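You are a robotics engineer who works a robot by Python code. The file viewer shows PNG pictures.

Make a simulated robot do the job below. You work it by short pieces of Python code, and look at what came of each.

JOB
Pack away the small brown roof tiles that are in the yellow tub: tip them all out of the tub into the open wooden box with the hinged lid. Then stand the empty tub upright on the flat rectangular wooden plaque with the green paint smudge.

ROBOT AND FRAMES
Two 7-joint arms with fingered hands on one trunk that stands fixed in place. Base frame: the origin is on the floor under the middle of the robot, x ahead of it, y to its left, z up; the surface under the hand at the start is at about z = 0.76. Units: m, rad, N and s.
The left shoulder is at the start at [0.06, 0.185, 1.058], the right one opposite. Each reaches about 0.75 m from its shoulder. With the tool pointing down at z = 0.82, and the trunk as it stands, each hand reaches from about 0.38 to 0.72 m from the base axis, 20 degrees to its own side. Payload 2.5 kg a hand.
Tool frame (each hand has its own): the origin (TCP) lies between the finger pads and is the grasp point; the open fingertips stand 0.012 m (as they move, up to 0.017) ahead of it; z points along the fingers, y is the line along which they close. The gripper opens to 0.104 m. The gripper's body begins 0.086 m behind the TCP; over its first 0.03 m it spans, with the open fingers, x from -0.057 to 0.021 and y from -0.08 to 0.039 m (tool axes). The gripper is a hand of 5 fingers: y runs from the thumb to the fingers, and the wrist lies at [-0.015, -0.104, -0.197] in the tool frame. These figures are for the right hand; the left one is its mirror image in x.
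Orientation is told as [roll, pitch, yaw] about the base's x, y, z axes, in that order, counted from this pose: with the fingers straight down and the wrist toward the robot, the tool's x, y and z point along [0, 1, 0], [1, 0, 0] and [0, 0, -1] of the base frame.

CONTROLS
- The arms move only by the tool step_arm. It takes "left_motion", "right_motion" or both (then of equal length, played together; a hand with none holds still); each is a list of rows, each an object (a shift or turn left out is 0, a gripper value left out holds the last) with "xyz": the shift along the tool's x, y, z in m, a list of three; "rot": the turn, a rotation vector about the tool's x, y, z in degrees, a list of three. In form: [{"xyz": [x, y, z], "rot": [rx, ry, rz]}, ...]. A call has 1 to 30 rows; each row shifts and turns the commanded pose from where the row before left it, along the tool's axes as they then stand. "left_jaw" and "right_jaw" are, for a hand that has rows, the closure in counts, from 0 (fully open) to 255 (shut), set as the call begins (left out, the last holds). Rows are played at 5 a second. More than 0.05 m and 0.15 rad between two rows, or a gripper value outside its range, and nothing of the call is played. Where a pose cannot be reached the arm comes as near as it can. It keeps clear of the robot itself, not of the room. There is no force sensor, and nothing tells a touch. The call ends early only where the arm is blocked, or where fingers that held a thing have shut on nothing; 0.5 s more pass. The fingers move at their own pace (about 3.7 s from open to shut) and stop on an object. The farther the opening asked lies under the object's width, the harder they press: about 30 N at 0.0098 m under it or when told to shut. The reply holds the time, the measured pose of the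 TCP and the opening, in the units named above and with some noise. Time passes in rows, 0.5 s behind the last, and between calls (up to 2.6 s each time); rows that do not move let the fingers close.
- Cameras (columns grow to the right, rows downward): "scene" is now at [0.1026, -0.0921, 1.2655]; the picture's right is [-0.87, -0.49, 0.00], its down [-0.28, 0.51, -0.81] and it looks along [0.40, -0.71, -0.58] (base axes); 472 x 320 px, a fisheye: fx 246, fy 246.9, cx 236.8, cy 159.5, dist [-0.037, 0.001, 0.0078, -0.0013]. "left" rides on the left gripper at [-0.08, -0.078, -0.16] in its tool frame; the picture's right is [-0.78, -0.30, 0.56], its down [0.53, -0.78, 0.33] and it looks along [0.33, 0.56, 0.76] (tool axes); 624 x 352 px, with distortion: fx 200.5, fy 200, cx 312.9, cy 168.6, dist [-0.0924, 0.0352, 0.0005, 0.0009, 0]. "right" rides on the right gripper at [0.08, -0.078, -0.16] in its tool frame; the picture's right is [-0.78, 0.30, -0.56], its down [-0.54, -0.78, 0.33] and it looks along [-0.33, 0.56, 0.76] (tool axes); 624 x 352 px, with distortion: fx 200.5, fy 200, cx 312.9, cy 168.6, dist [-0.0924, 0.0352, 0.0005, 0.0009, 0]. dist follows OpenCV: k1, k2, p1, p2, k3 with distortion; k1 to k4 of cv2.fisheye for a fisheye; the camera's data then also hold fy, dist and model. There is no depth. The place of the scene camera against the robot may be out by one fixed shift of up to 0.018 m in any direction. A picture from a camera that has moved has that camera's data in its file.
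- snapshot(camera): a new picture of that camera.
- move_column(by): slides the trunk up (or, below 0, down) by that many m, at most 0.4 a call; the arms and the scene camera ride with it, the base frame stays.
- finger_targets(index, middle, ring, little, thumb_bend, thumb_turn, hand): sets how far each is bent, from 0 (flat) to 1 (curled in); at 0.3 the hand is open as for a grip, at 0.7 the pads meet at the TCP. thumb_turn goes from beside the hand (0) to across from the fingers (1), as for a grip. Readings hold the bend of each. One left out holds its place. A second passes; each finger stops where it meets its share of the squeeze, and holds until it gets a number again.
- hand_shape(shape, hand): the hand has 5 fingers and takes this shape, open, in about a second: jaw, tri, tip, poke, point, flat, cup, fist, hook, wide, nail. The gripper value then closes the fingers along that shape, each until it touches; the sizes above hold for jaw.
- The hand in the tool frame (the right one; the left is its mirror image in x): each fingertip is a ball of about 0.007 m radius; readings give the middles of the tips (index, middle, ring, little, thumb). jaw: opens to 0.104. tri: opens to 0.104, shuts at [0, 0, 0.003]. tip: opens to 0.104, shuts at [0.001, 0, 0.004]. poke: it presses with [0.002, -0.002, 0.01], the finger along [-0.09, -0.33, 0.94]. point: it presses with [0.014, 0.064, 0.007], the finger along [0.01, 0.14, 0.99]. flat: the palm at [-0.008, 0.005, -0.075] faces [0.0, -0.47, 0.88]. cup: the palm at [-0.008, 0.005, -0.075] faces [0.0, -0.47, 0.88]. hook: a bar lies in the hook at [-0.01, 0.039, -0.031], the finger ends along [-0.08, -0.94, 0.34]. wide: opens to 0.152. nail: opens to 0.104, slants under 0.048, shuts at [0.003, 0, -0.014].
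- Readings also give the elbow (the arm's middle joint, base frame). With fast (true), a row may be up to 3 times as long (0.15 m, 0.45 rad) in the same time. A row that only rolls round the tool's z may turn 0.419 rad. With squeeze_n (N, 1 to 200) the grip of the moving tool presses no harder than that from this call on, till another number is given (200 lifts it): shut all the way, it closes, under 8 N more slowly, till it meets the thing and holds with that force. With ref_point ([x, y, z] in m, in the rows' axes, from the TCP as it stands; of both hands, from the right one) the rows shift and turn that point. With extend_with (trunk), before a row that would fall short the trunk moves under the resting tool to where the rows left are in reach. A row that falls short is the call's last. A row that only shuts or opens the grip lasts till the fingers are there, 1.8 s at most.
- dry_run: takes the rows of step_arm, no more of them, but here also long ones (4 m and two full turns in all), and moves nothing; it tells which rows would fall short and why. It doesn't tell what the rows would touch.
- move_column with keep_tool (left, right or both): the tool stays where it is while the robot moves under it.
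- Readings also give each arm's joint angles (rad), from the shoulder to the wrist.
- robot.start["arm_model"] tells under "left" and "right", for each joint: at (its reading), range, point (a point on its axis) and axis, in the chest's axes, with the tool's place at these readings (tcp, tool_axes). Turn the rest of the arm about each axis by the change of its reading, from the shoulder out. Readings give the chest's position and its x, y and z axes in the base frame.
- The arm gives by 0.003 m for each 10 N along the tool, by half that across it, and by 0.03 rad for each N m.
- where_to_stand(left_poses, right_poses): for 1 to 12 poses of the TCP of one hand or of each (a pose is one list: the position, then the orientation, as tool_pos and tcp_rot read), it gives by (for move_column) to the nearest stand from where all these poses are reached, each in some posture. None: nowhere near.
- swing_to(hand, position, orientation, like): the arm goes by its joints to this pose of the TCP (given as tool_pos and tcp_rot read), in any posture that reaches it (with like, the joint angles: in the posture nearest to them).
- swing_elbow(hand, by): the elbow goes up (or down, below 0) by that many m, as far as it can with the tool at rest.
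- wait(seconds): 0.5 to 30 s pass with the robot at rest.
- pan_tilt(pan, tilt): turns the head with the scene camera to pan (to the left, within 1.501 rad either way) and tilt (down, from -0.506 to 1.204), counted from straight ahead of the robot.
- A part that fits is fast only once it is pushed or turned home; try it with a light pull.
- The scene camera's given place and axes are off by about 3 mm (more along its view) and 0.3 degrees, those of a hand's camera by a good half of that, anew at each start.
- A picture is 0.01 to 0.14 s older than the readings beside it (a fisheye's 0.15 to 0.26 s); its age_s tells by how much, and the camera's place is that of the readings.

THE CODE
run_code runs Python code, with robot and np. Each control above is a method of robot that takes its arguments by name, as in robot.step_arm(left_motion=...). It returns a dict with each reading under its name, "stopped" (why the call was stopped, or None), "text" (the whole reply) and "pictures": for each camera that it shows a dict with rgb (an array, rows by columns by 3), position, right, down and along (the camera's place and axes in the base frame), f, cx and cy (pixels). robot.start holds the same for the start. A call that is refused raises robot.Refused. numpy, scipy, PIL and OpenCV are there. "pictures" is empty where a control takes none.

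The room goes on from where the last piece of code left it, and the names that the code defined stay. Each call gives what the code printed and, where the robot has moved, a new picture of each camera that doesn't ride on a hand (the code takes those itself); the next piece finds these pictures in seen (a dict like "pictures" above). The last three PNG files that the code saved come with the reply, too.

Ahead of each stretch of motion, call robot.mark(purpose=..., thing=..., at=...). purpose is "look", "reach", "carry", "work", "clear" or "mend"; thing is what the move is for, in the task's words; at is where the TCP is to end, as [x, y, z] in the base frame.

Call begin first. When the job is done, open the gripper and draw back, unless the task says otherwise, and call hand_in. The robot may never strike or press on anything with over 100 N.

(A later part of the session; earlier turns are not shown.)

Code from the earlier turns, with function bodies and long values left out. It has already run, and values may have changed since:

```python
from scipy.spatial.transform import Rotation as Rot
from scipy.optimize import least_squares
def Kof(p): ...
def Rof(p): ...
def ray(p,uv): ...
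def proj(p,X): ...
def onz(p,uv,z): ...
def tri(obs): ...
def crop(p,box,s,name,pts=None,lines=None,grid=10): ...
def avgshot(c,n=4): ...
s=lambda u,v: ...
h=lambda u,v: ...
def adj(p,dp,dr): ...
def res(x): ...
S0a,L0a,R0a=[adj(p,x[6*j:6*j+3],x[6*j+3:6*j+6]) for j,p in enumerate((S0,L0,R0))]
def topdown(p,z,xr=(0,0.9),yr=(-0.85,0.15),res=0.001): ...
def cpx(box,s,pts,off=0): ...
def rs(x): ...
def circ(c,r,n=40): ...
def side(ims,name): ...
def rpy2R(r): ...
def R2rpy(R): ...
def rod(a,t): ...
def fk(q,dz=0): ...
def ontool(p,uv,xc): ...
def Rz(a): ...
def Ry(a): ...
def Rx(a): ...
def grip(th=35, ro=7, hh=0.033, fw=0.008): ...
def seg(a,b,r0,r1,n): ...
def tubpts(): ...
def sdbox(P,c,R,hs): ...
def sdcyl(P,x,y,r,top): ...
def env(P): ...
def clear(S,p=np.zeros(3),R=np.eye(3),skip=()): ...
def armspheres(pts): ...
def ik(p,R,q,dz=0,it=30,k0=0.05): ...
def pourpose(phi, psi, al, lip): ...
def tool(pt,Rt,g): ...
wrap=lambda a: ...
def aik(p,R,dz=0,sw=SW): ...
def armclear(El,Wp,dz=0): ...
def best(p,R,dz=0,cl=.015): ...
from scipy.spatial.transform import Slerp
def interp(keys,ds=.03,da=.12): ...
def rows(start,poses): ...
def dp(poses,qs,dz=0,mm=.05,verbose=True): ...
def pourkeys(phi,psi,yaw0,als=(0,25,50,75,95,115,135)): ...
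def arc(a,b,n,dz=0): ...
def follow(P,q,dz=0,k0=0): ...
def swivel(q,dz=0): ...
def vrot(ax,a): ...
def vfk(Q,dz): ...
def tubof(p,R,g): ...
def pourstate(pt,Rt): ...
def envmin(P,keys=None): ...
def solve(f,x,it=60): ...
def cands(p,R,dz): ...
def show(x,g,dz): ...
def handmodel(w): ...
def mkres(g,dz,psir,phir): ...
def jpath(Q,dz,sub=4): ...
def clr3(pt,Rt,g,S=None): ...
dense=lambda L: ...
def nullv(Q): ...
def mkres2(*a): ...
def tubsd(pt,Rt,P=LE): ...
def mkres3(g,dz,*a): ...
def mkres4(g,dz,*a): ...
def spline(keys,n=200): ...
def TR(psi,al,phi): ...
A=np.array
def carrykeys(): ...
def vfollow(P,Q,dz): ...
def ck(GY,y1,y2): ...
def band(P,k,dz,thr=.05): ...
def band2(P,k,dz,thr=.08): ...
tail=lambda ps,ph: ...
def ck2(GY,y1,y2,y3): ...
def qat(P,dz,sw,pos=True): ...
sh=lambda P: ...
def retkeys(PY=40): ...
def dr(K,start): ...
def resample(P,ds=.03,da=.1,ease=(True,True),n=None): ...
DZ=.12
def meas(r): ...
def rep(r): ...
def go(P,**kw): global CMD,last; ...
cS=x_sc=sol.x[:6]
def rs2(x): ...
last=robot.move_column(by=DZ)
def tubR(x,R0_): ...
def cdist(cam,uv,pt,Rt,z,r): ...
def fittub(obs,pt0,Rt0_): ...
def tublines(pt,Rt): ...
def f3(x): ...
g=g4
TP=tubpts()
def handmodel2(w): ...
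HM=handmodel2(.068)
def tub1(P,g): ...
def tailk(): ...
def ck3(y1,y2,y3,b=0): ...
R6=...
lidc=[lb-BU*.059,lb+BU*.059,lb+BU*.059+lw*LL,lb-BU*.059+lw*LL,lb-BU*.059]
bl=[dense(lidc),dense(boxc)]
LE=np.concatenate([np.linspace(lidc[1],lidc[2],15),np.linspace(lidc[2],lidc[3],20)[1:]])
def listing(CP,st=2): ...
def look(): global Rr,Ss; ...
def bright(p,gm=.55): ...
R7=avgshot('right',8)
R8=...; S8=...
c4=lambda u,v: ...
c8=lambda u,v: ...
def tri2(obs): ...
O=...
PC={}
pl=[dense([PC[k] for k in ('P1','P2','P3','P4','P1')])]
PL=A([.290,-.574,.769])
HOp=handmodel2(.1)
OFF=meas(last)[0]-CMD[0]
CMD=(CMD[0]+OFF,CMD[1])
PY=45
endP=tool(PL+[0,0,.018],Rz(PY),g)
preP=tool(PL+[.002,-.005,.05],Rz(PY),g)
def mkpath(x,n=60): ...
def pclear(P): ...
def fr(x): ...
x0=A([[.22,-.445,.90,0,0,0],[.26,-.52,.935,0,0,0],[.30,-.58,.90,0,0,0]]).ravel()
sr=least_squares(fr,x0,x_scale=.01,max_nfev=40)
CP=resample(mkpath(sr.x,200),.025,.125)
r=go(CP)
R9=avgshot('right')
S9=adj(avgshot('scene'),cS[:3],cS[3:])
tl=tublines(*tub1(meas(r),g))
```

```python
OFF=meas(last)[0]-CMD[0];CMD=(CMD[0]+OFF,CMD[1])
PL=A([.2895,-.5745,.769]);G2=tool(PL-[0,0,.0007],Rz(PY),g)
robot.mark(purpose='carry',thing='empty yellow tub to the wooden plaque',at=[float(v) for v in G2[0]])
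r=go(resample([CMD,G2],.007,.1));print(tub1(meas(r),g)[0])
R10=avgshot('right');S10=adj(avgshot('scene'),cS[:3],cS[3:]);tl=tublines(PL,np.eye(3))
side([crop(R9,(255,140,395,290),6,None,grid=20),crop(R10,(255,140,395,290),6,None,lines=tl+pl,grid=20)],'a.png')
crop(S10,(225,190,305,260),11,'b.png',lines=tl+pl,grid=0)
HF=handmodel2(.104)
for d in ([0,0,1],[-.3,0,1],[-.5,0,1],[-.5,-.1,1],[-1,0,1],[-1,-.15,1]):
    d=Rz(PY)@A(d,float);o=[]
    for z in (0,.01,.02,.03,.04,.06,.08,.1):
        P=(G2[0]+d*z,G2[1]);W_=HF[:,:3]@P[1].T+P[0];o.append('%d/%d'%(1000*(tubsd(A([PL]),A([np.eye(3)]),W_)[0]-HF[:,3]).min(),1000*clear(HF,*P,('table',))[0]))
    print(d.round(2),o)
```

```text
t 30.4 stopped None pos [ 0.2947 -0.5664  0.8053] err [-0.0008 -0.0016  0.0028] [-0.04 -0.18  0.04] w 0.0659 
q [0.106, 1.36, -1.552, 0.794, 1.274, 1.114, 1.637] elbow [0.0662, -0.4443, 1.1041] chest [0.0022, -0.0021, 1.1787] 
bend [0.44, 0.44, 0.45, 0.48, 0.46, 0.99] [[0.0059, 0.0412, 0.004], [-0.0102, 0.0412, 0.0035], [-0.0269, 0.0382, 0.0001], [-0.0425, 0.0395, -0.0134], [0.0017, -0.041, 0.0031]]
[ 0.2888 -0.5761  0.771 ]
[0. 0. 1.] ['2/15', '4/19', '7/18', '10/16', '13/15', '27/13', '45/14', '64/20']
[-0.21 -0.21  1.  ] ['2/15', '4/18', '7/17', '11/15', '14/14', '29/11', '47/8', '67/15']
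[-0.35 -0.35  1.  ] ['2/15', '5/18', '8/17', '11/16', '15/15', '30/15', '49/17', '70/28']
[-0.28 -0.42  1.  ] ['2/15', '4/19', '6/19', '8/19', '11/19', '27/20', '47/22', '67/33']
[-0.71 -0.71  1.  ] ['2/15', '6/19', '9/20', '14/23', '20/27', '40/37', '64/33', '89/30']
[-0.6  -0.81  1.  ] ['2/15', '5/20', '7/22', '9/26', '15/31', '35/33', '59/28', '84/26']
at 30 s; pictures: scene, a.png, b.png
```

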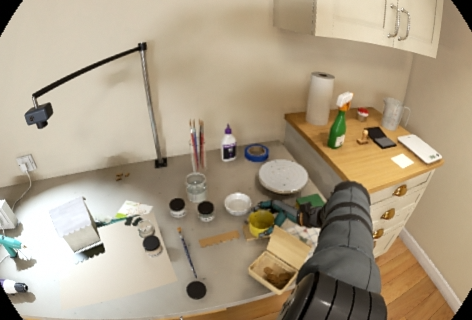

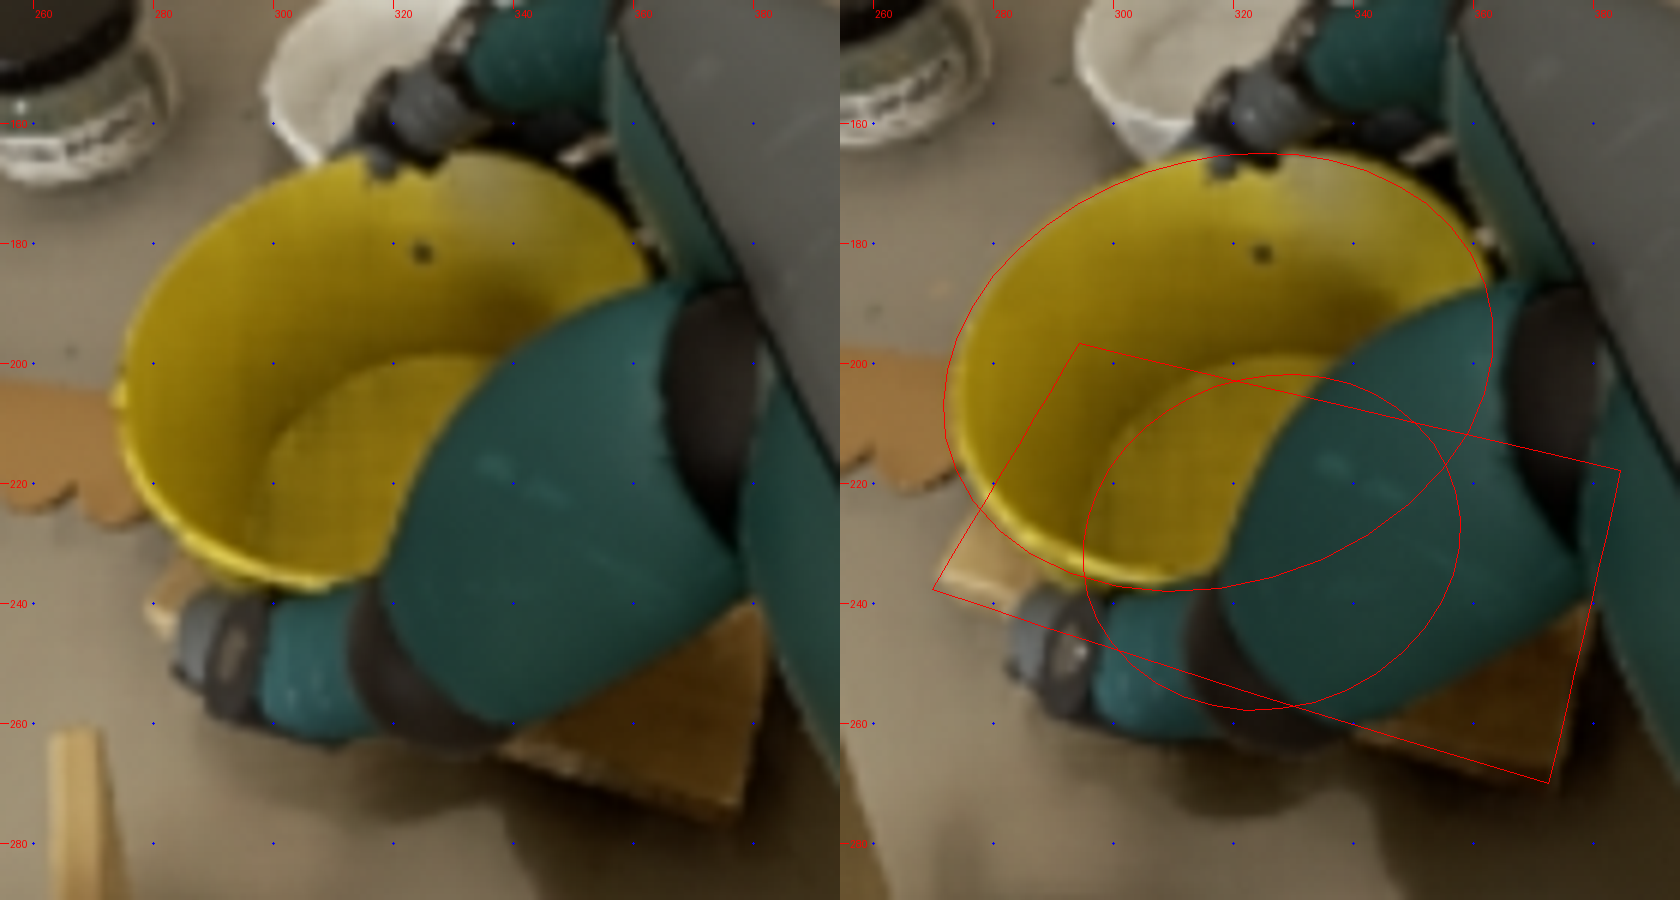

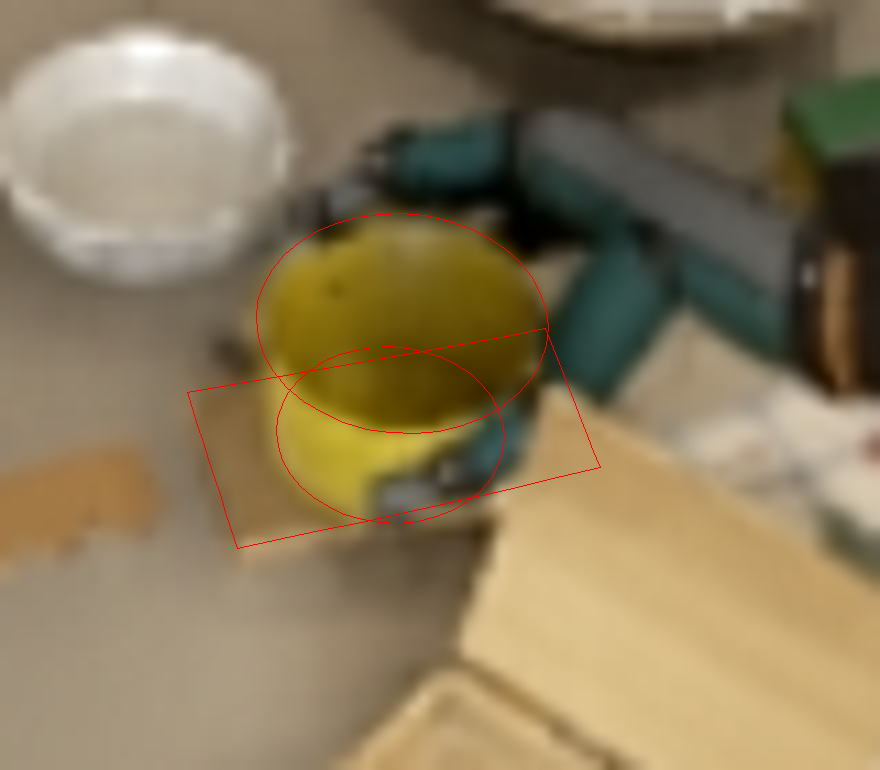

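```python
d=Rz(PY)@A([-1,-.05,1.]);RE=CMD[0]+d*.07+A([-.01,-.01,.08])
robot.mark(purpose='clear',thing='empty yellow tub on the plaque',at=[float(v) for v in RE])
r=go([CMD],right_jaw=0)
R11=avgshot('right');S11=adj(avgshot('scene'),cS[:3],cS[3:])
crop(R11,(240,125,400,300),6,'a.png',lines=tl+pl,grid=20);crop(S11,(225,190,305,260),11,'b.png',lines=tl+pl,grid=0)
```

```text
t 32.1 stopped None pos [ 0.2953 -0.5666  0.8015] err [-0.0002 -0.0018 -0.001 ] [-0.12  0.14 -0.12] w 0.1023 
q [0.106, 1.358, -1.552, 0.794, 1.276, 1.11, 1.632] elbow [0.0685, -0.4433, 1.103] chest [0.0022, -0.0025, 1.1783] 
bend [0.31, 0.3, 0.3, 0.3, 0.3, 0.97] [[0.0057, 0.0576, 0.0034], [-0.0113, 0.0593, 0.0043], [-0.028, 0.0597, 0.0013], [-0.0432, 0.0584, -0.019], [-0.0003, -0.0598, 0.0019]]
at 32 s; pictures: scene, a.png, b.png
```

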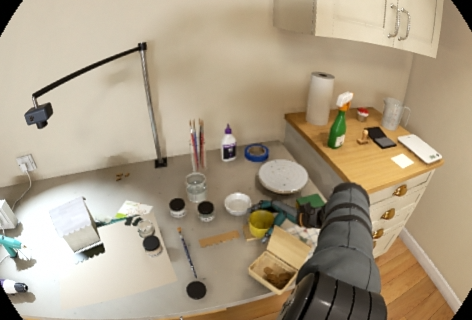

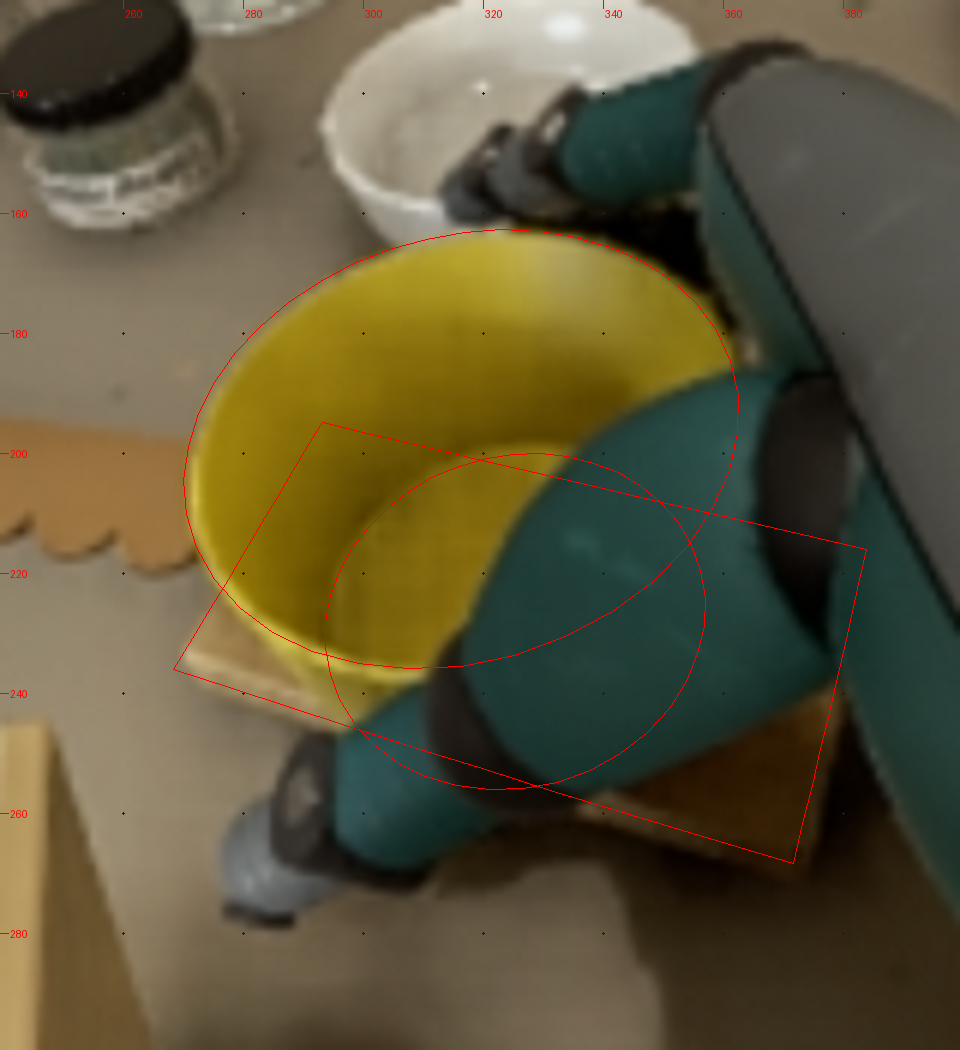

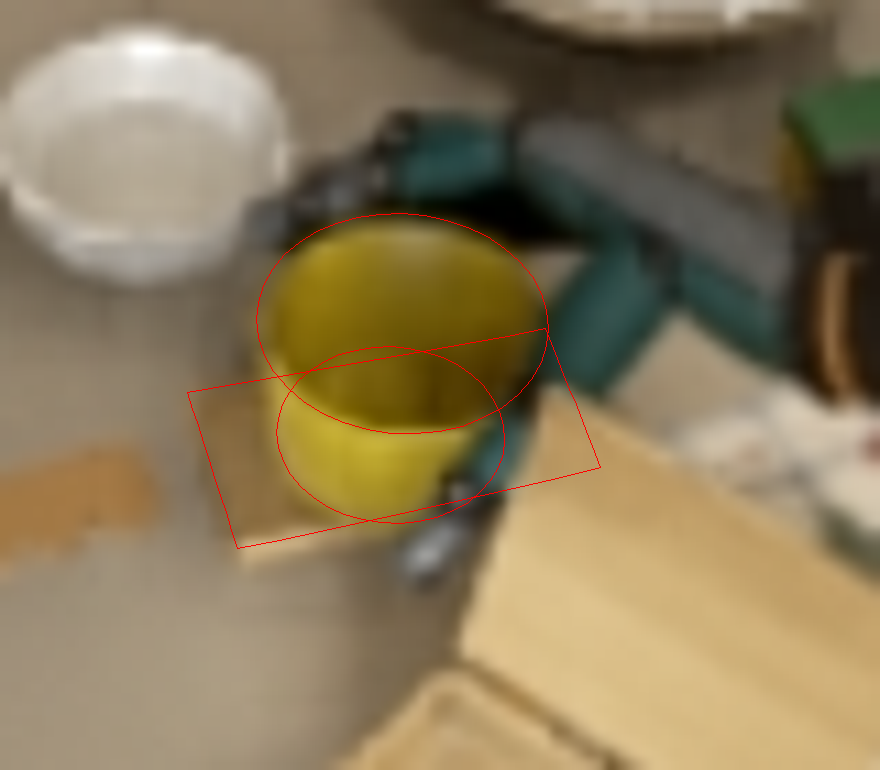

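```python
OFF=meas(last)[0]-CMD[0];CMD=(CMD[0]+OFF,CMD[1])
d=Rz(PY)@A([-1,0,1.])
CP=resample(spline([CMD,(CMD[0]+d*.03,CMD[1]),(CMD[0]+d*.06+[.002,-.002,.008],CMD[1]),(RE,CMD[1])],80),.024,.1)
cs=[(round(1000*(tubsd(A([PL]),A([np.eye(3)]),HF[:,:3]@P[1].T+P[0])[0]-HF[:,3]).min()),round(1000*clear(HF,*P,('table',))[0])) for P in CP];print(cs)
d_=dr(CP,CMD);print(d_)
if d_.startswith('every') and min(c[1] for c in cs)>10 and min(c[0] for c in cs)>=0:
    robot.mark(purpose='clear',thing='empty yellow tub on the plaque',at=[float(v) for v in RE])
    r=go(CP)
    R12=avgshot('right');S12=adj(avgshot('scene',8),cS[:3],cS[3:])
    crop(R12,(0,0,624,352),2,'a.png',grid=0);crop(bright(S12,.8),(215,190,325,310),9,'b.png',lines=bl,grid=0);crop(S12,(0,0,472,320),3,'c.png',grid=0)
```

```text
[(4, 19), (9, 21), (15, 26), (28, 34), (47, 39), (68, 44), (90, 54), (107, 64), (118, 69), (124, 72)]
every row is in reach
t 34.7 stopped None pos [ 0.2385 -0.6276  0.9549] err [ 0.     -0.0008  0.0024] [-0.08  0.02 -0.21] w 0.101 
q [-0.066, 1.744, -1.642, 0.904, 1.367, 1.379, 1.861] elbow [0.0584, -0.4546, 1.2049] chest [0.002, -0.0028, 1.1783] 
bend [0.31, 0.3, 0.3, 0.3, 0.3, 0.97] [[0.0055, 0.0591, 0.002], [-0.0113, 0.0593, 0.0043], [-0.028, 0.0597, 0.0013], [-0.0432, 0.0584, -0.019], [-0.0003, -0.0598, 0.0019]]
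at 35 s; pictures: scene, a.png, b.png, c.png
```

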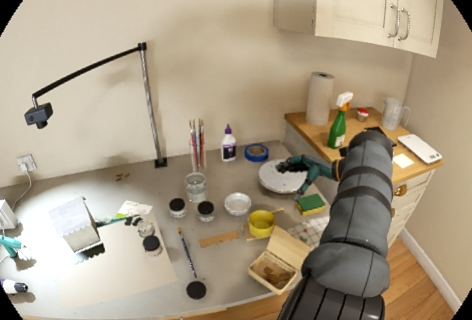

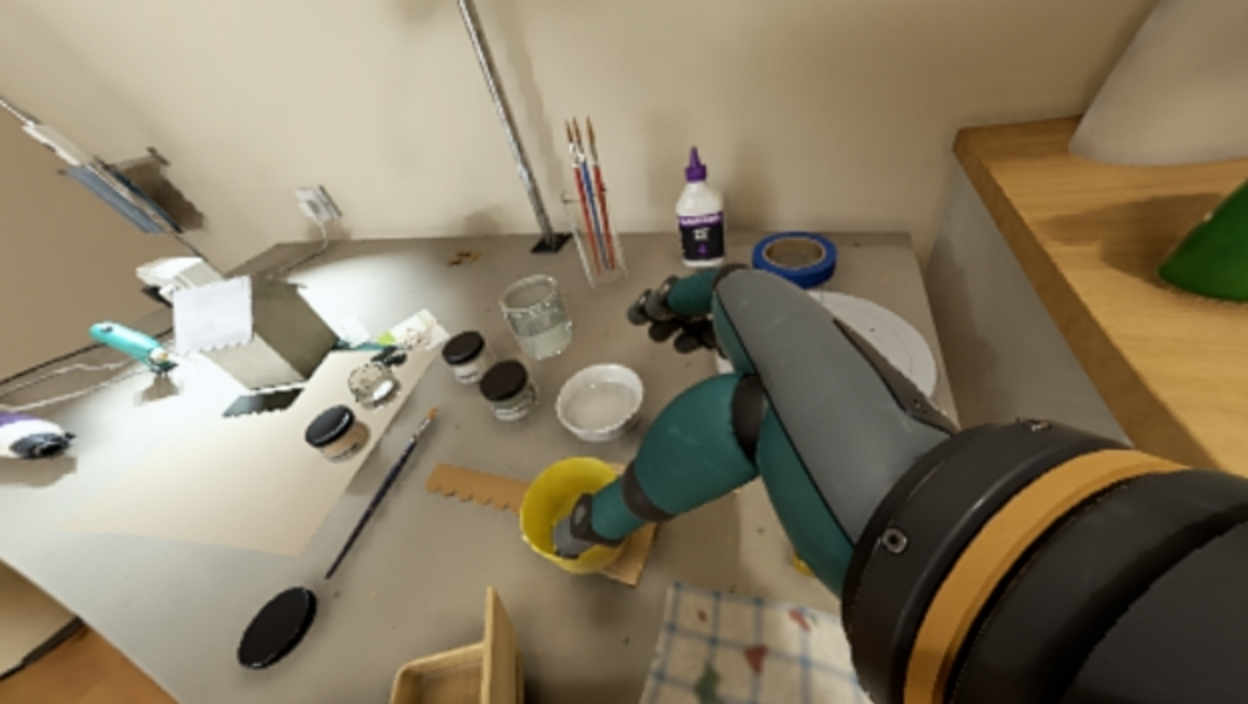

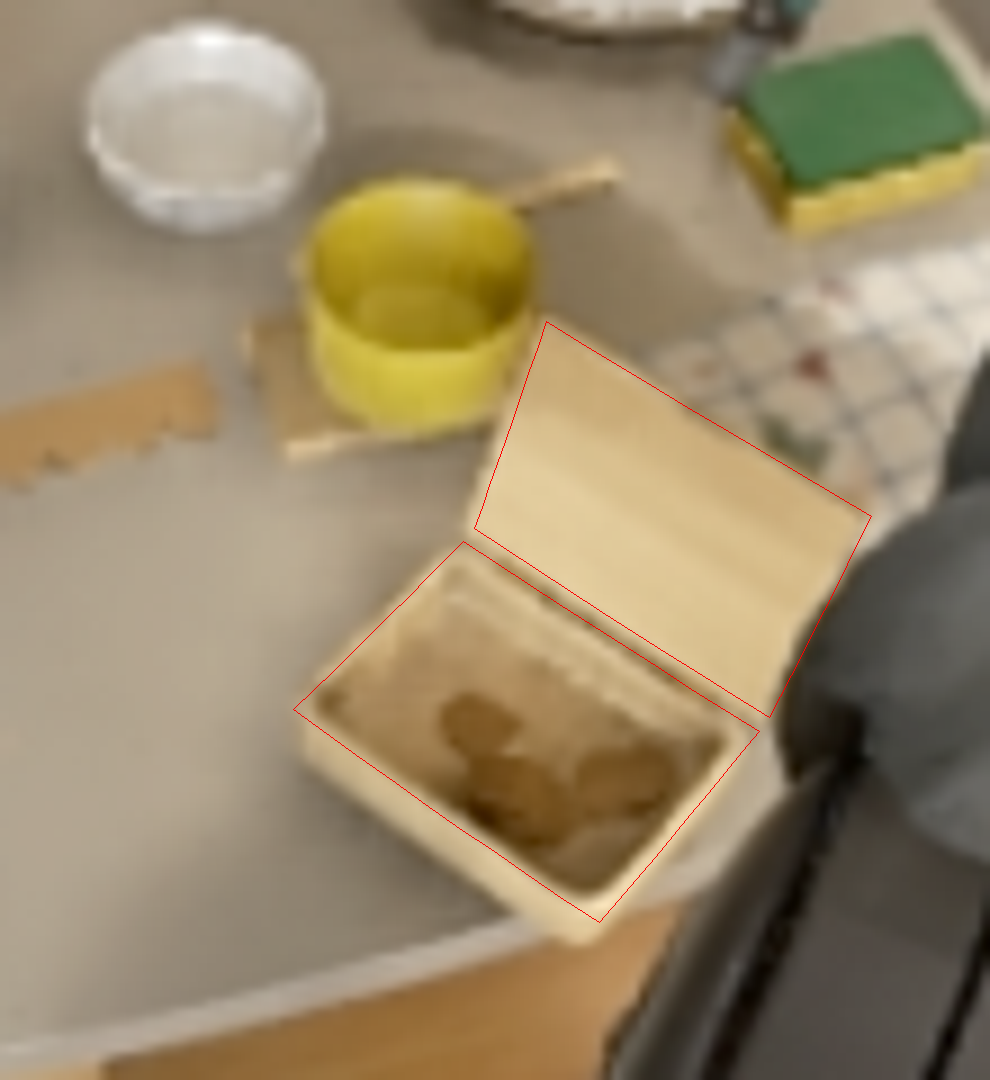

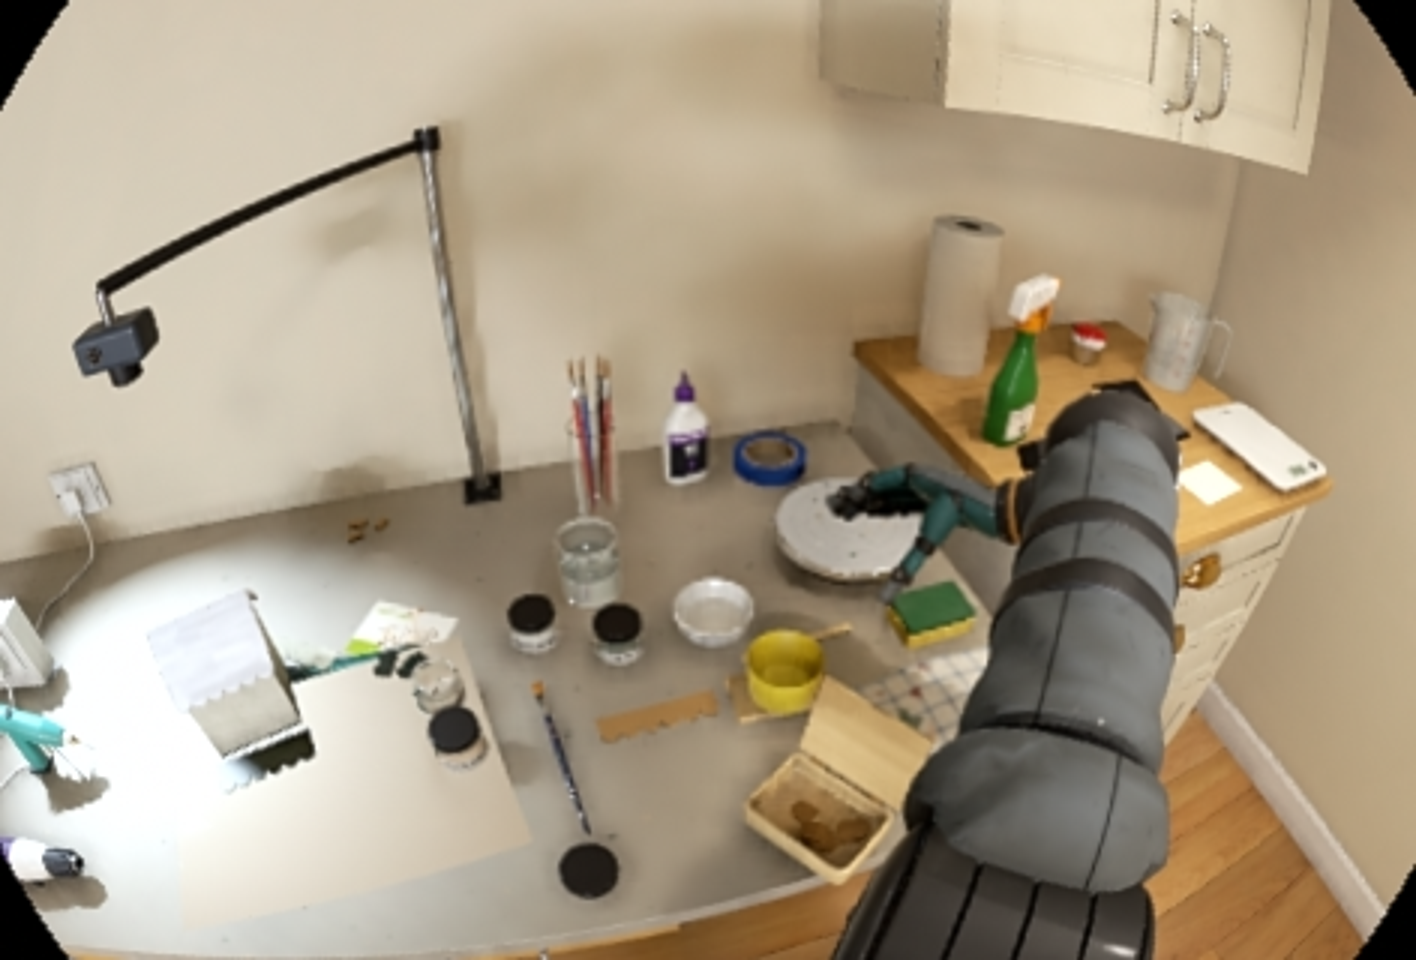

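```python
L12=avgshot('left')
crop(bright(R7,.7),(20,0,470,140),4,'a.png',grid=0);crop(bright(R8,.6),(0,0,450,130),4,'b.png',grid=0);crop(L12,(280,130,624,352),4,'c.png',grid=0)
```

```text
at 35 s; pictures: a.png, b.png, c.png
```

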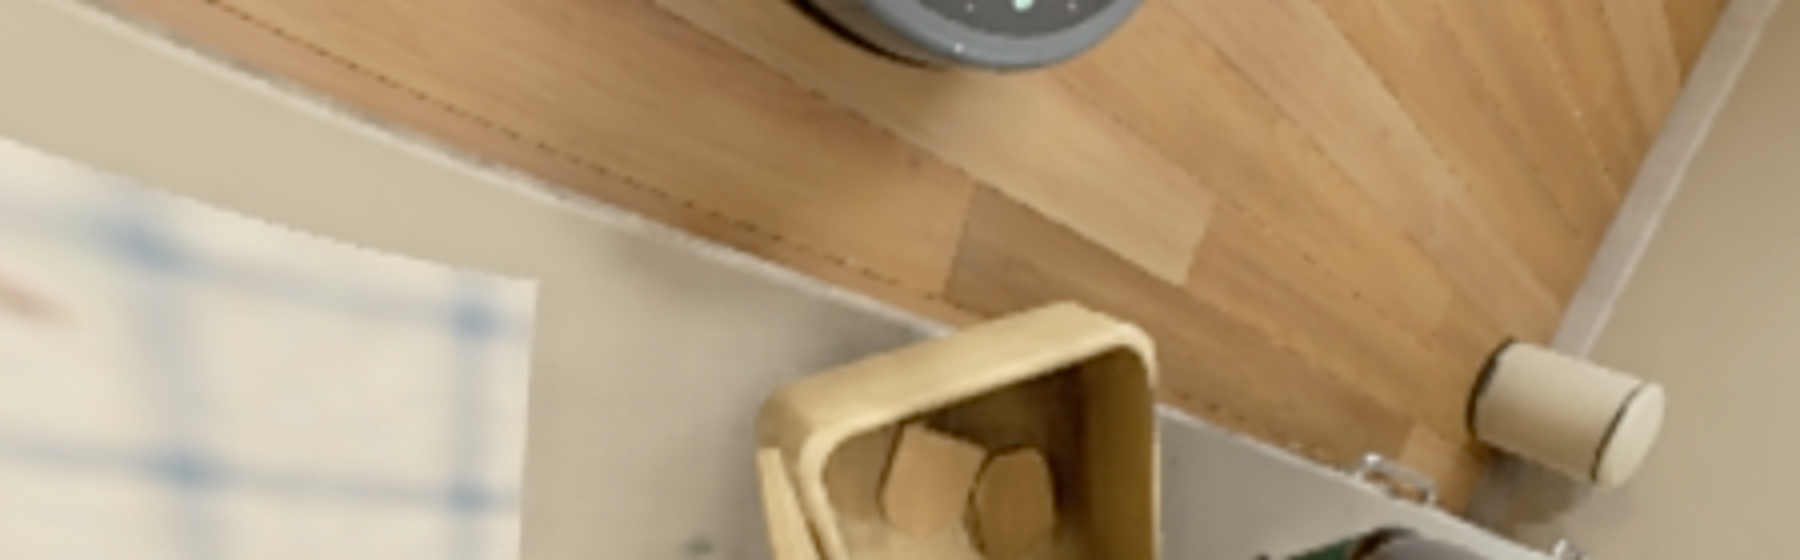

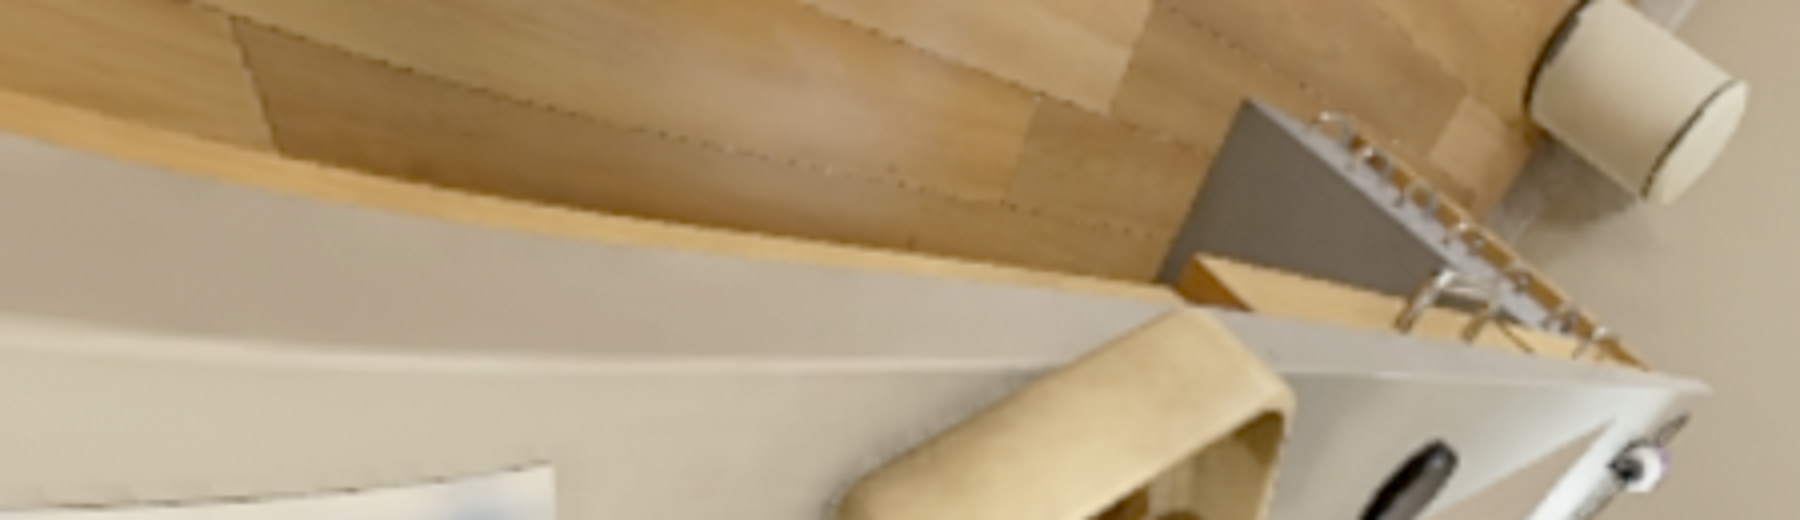

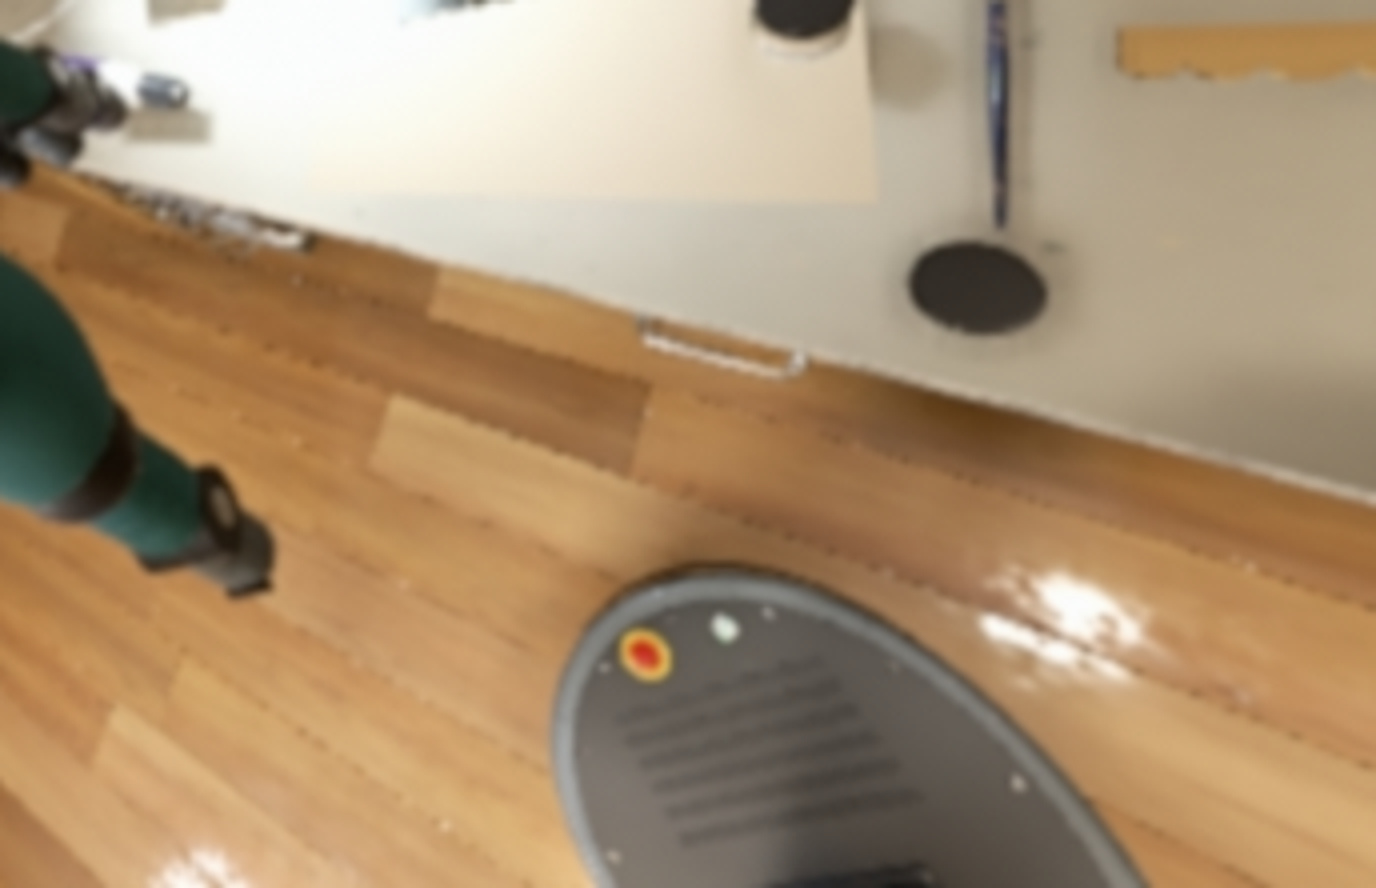

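Request:
hand_in()

```text
Handed in.
```

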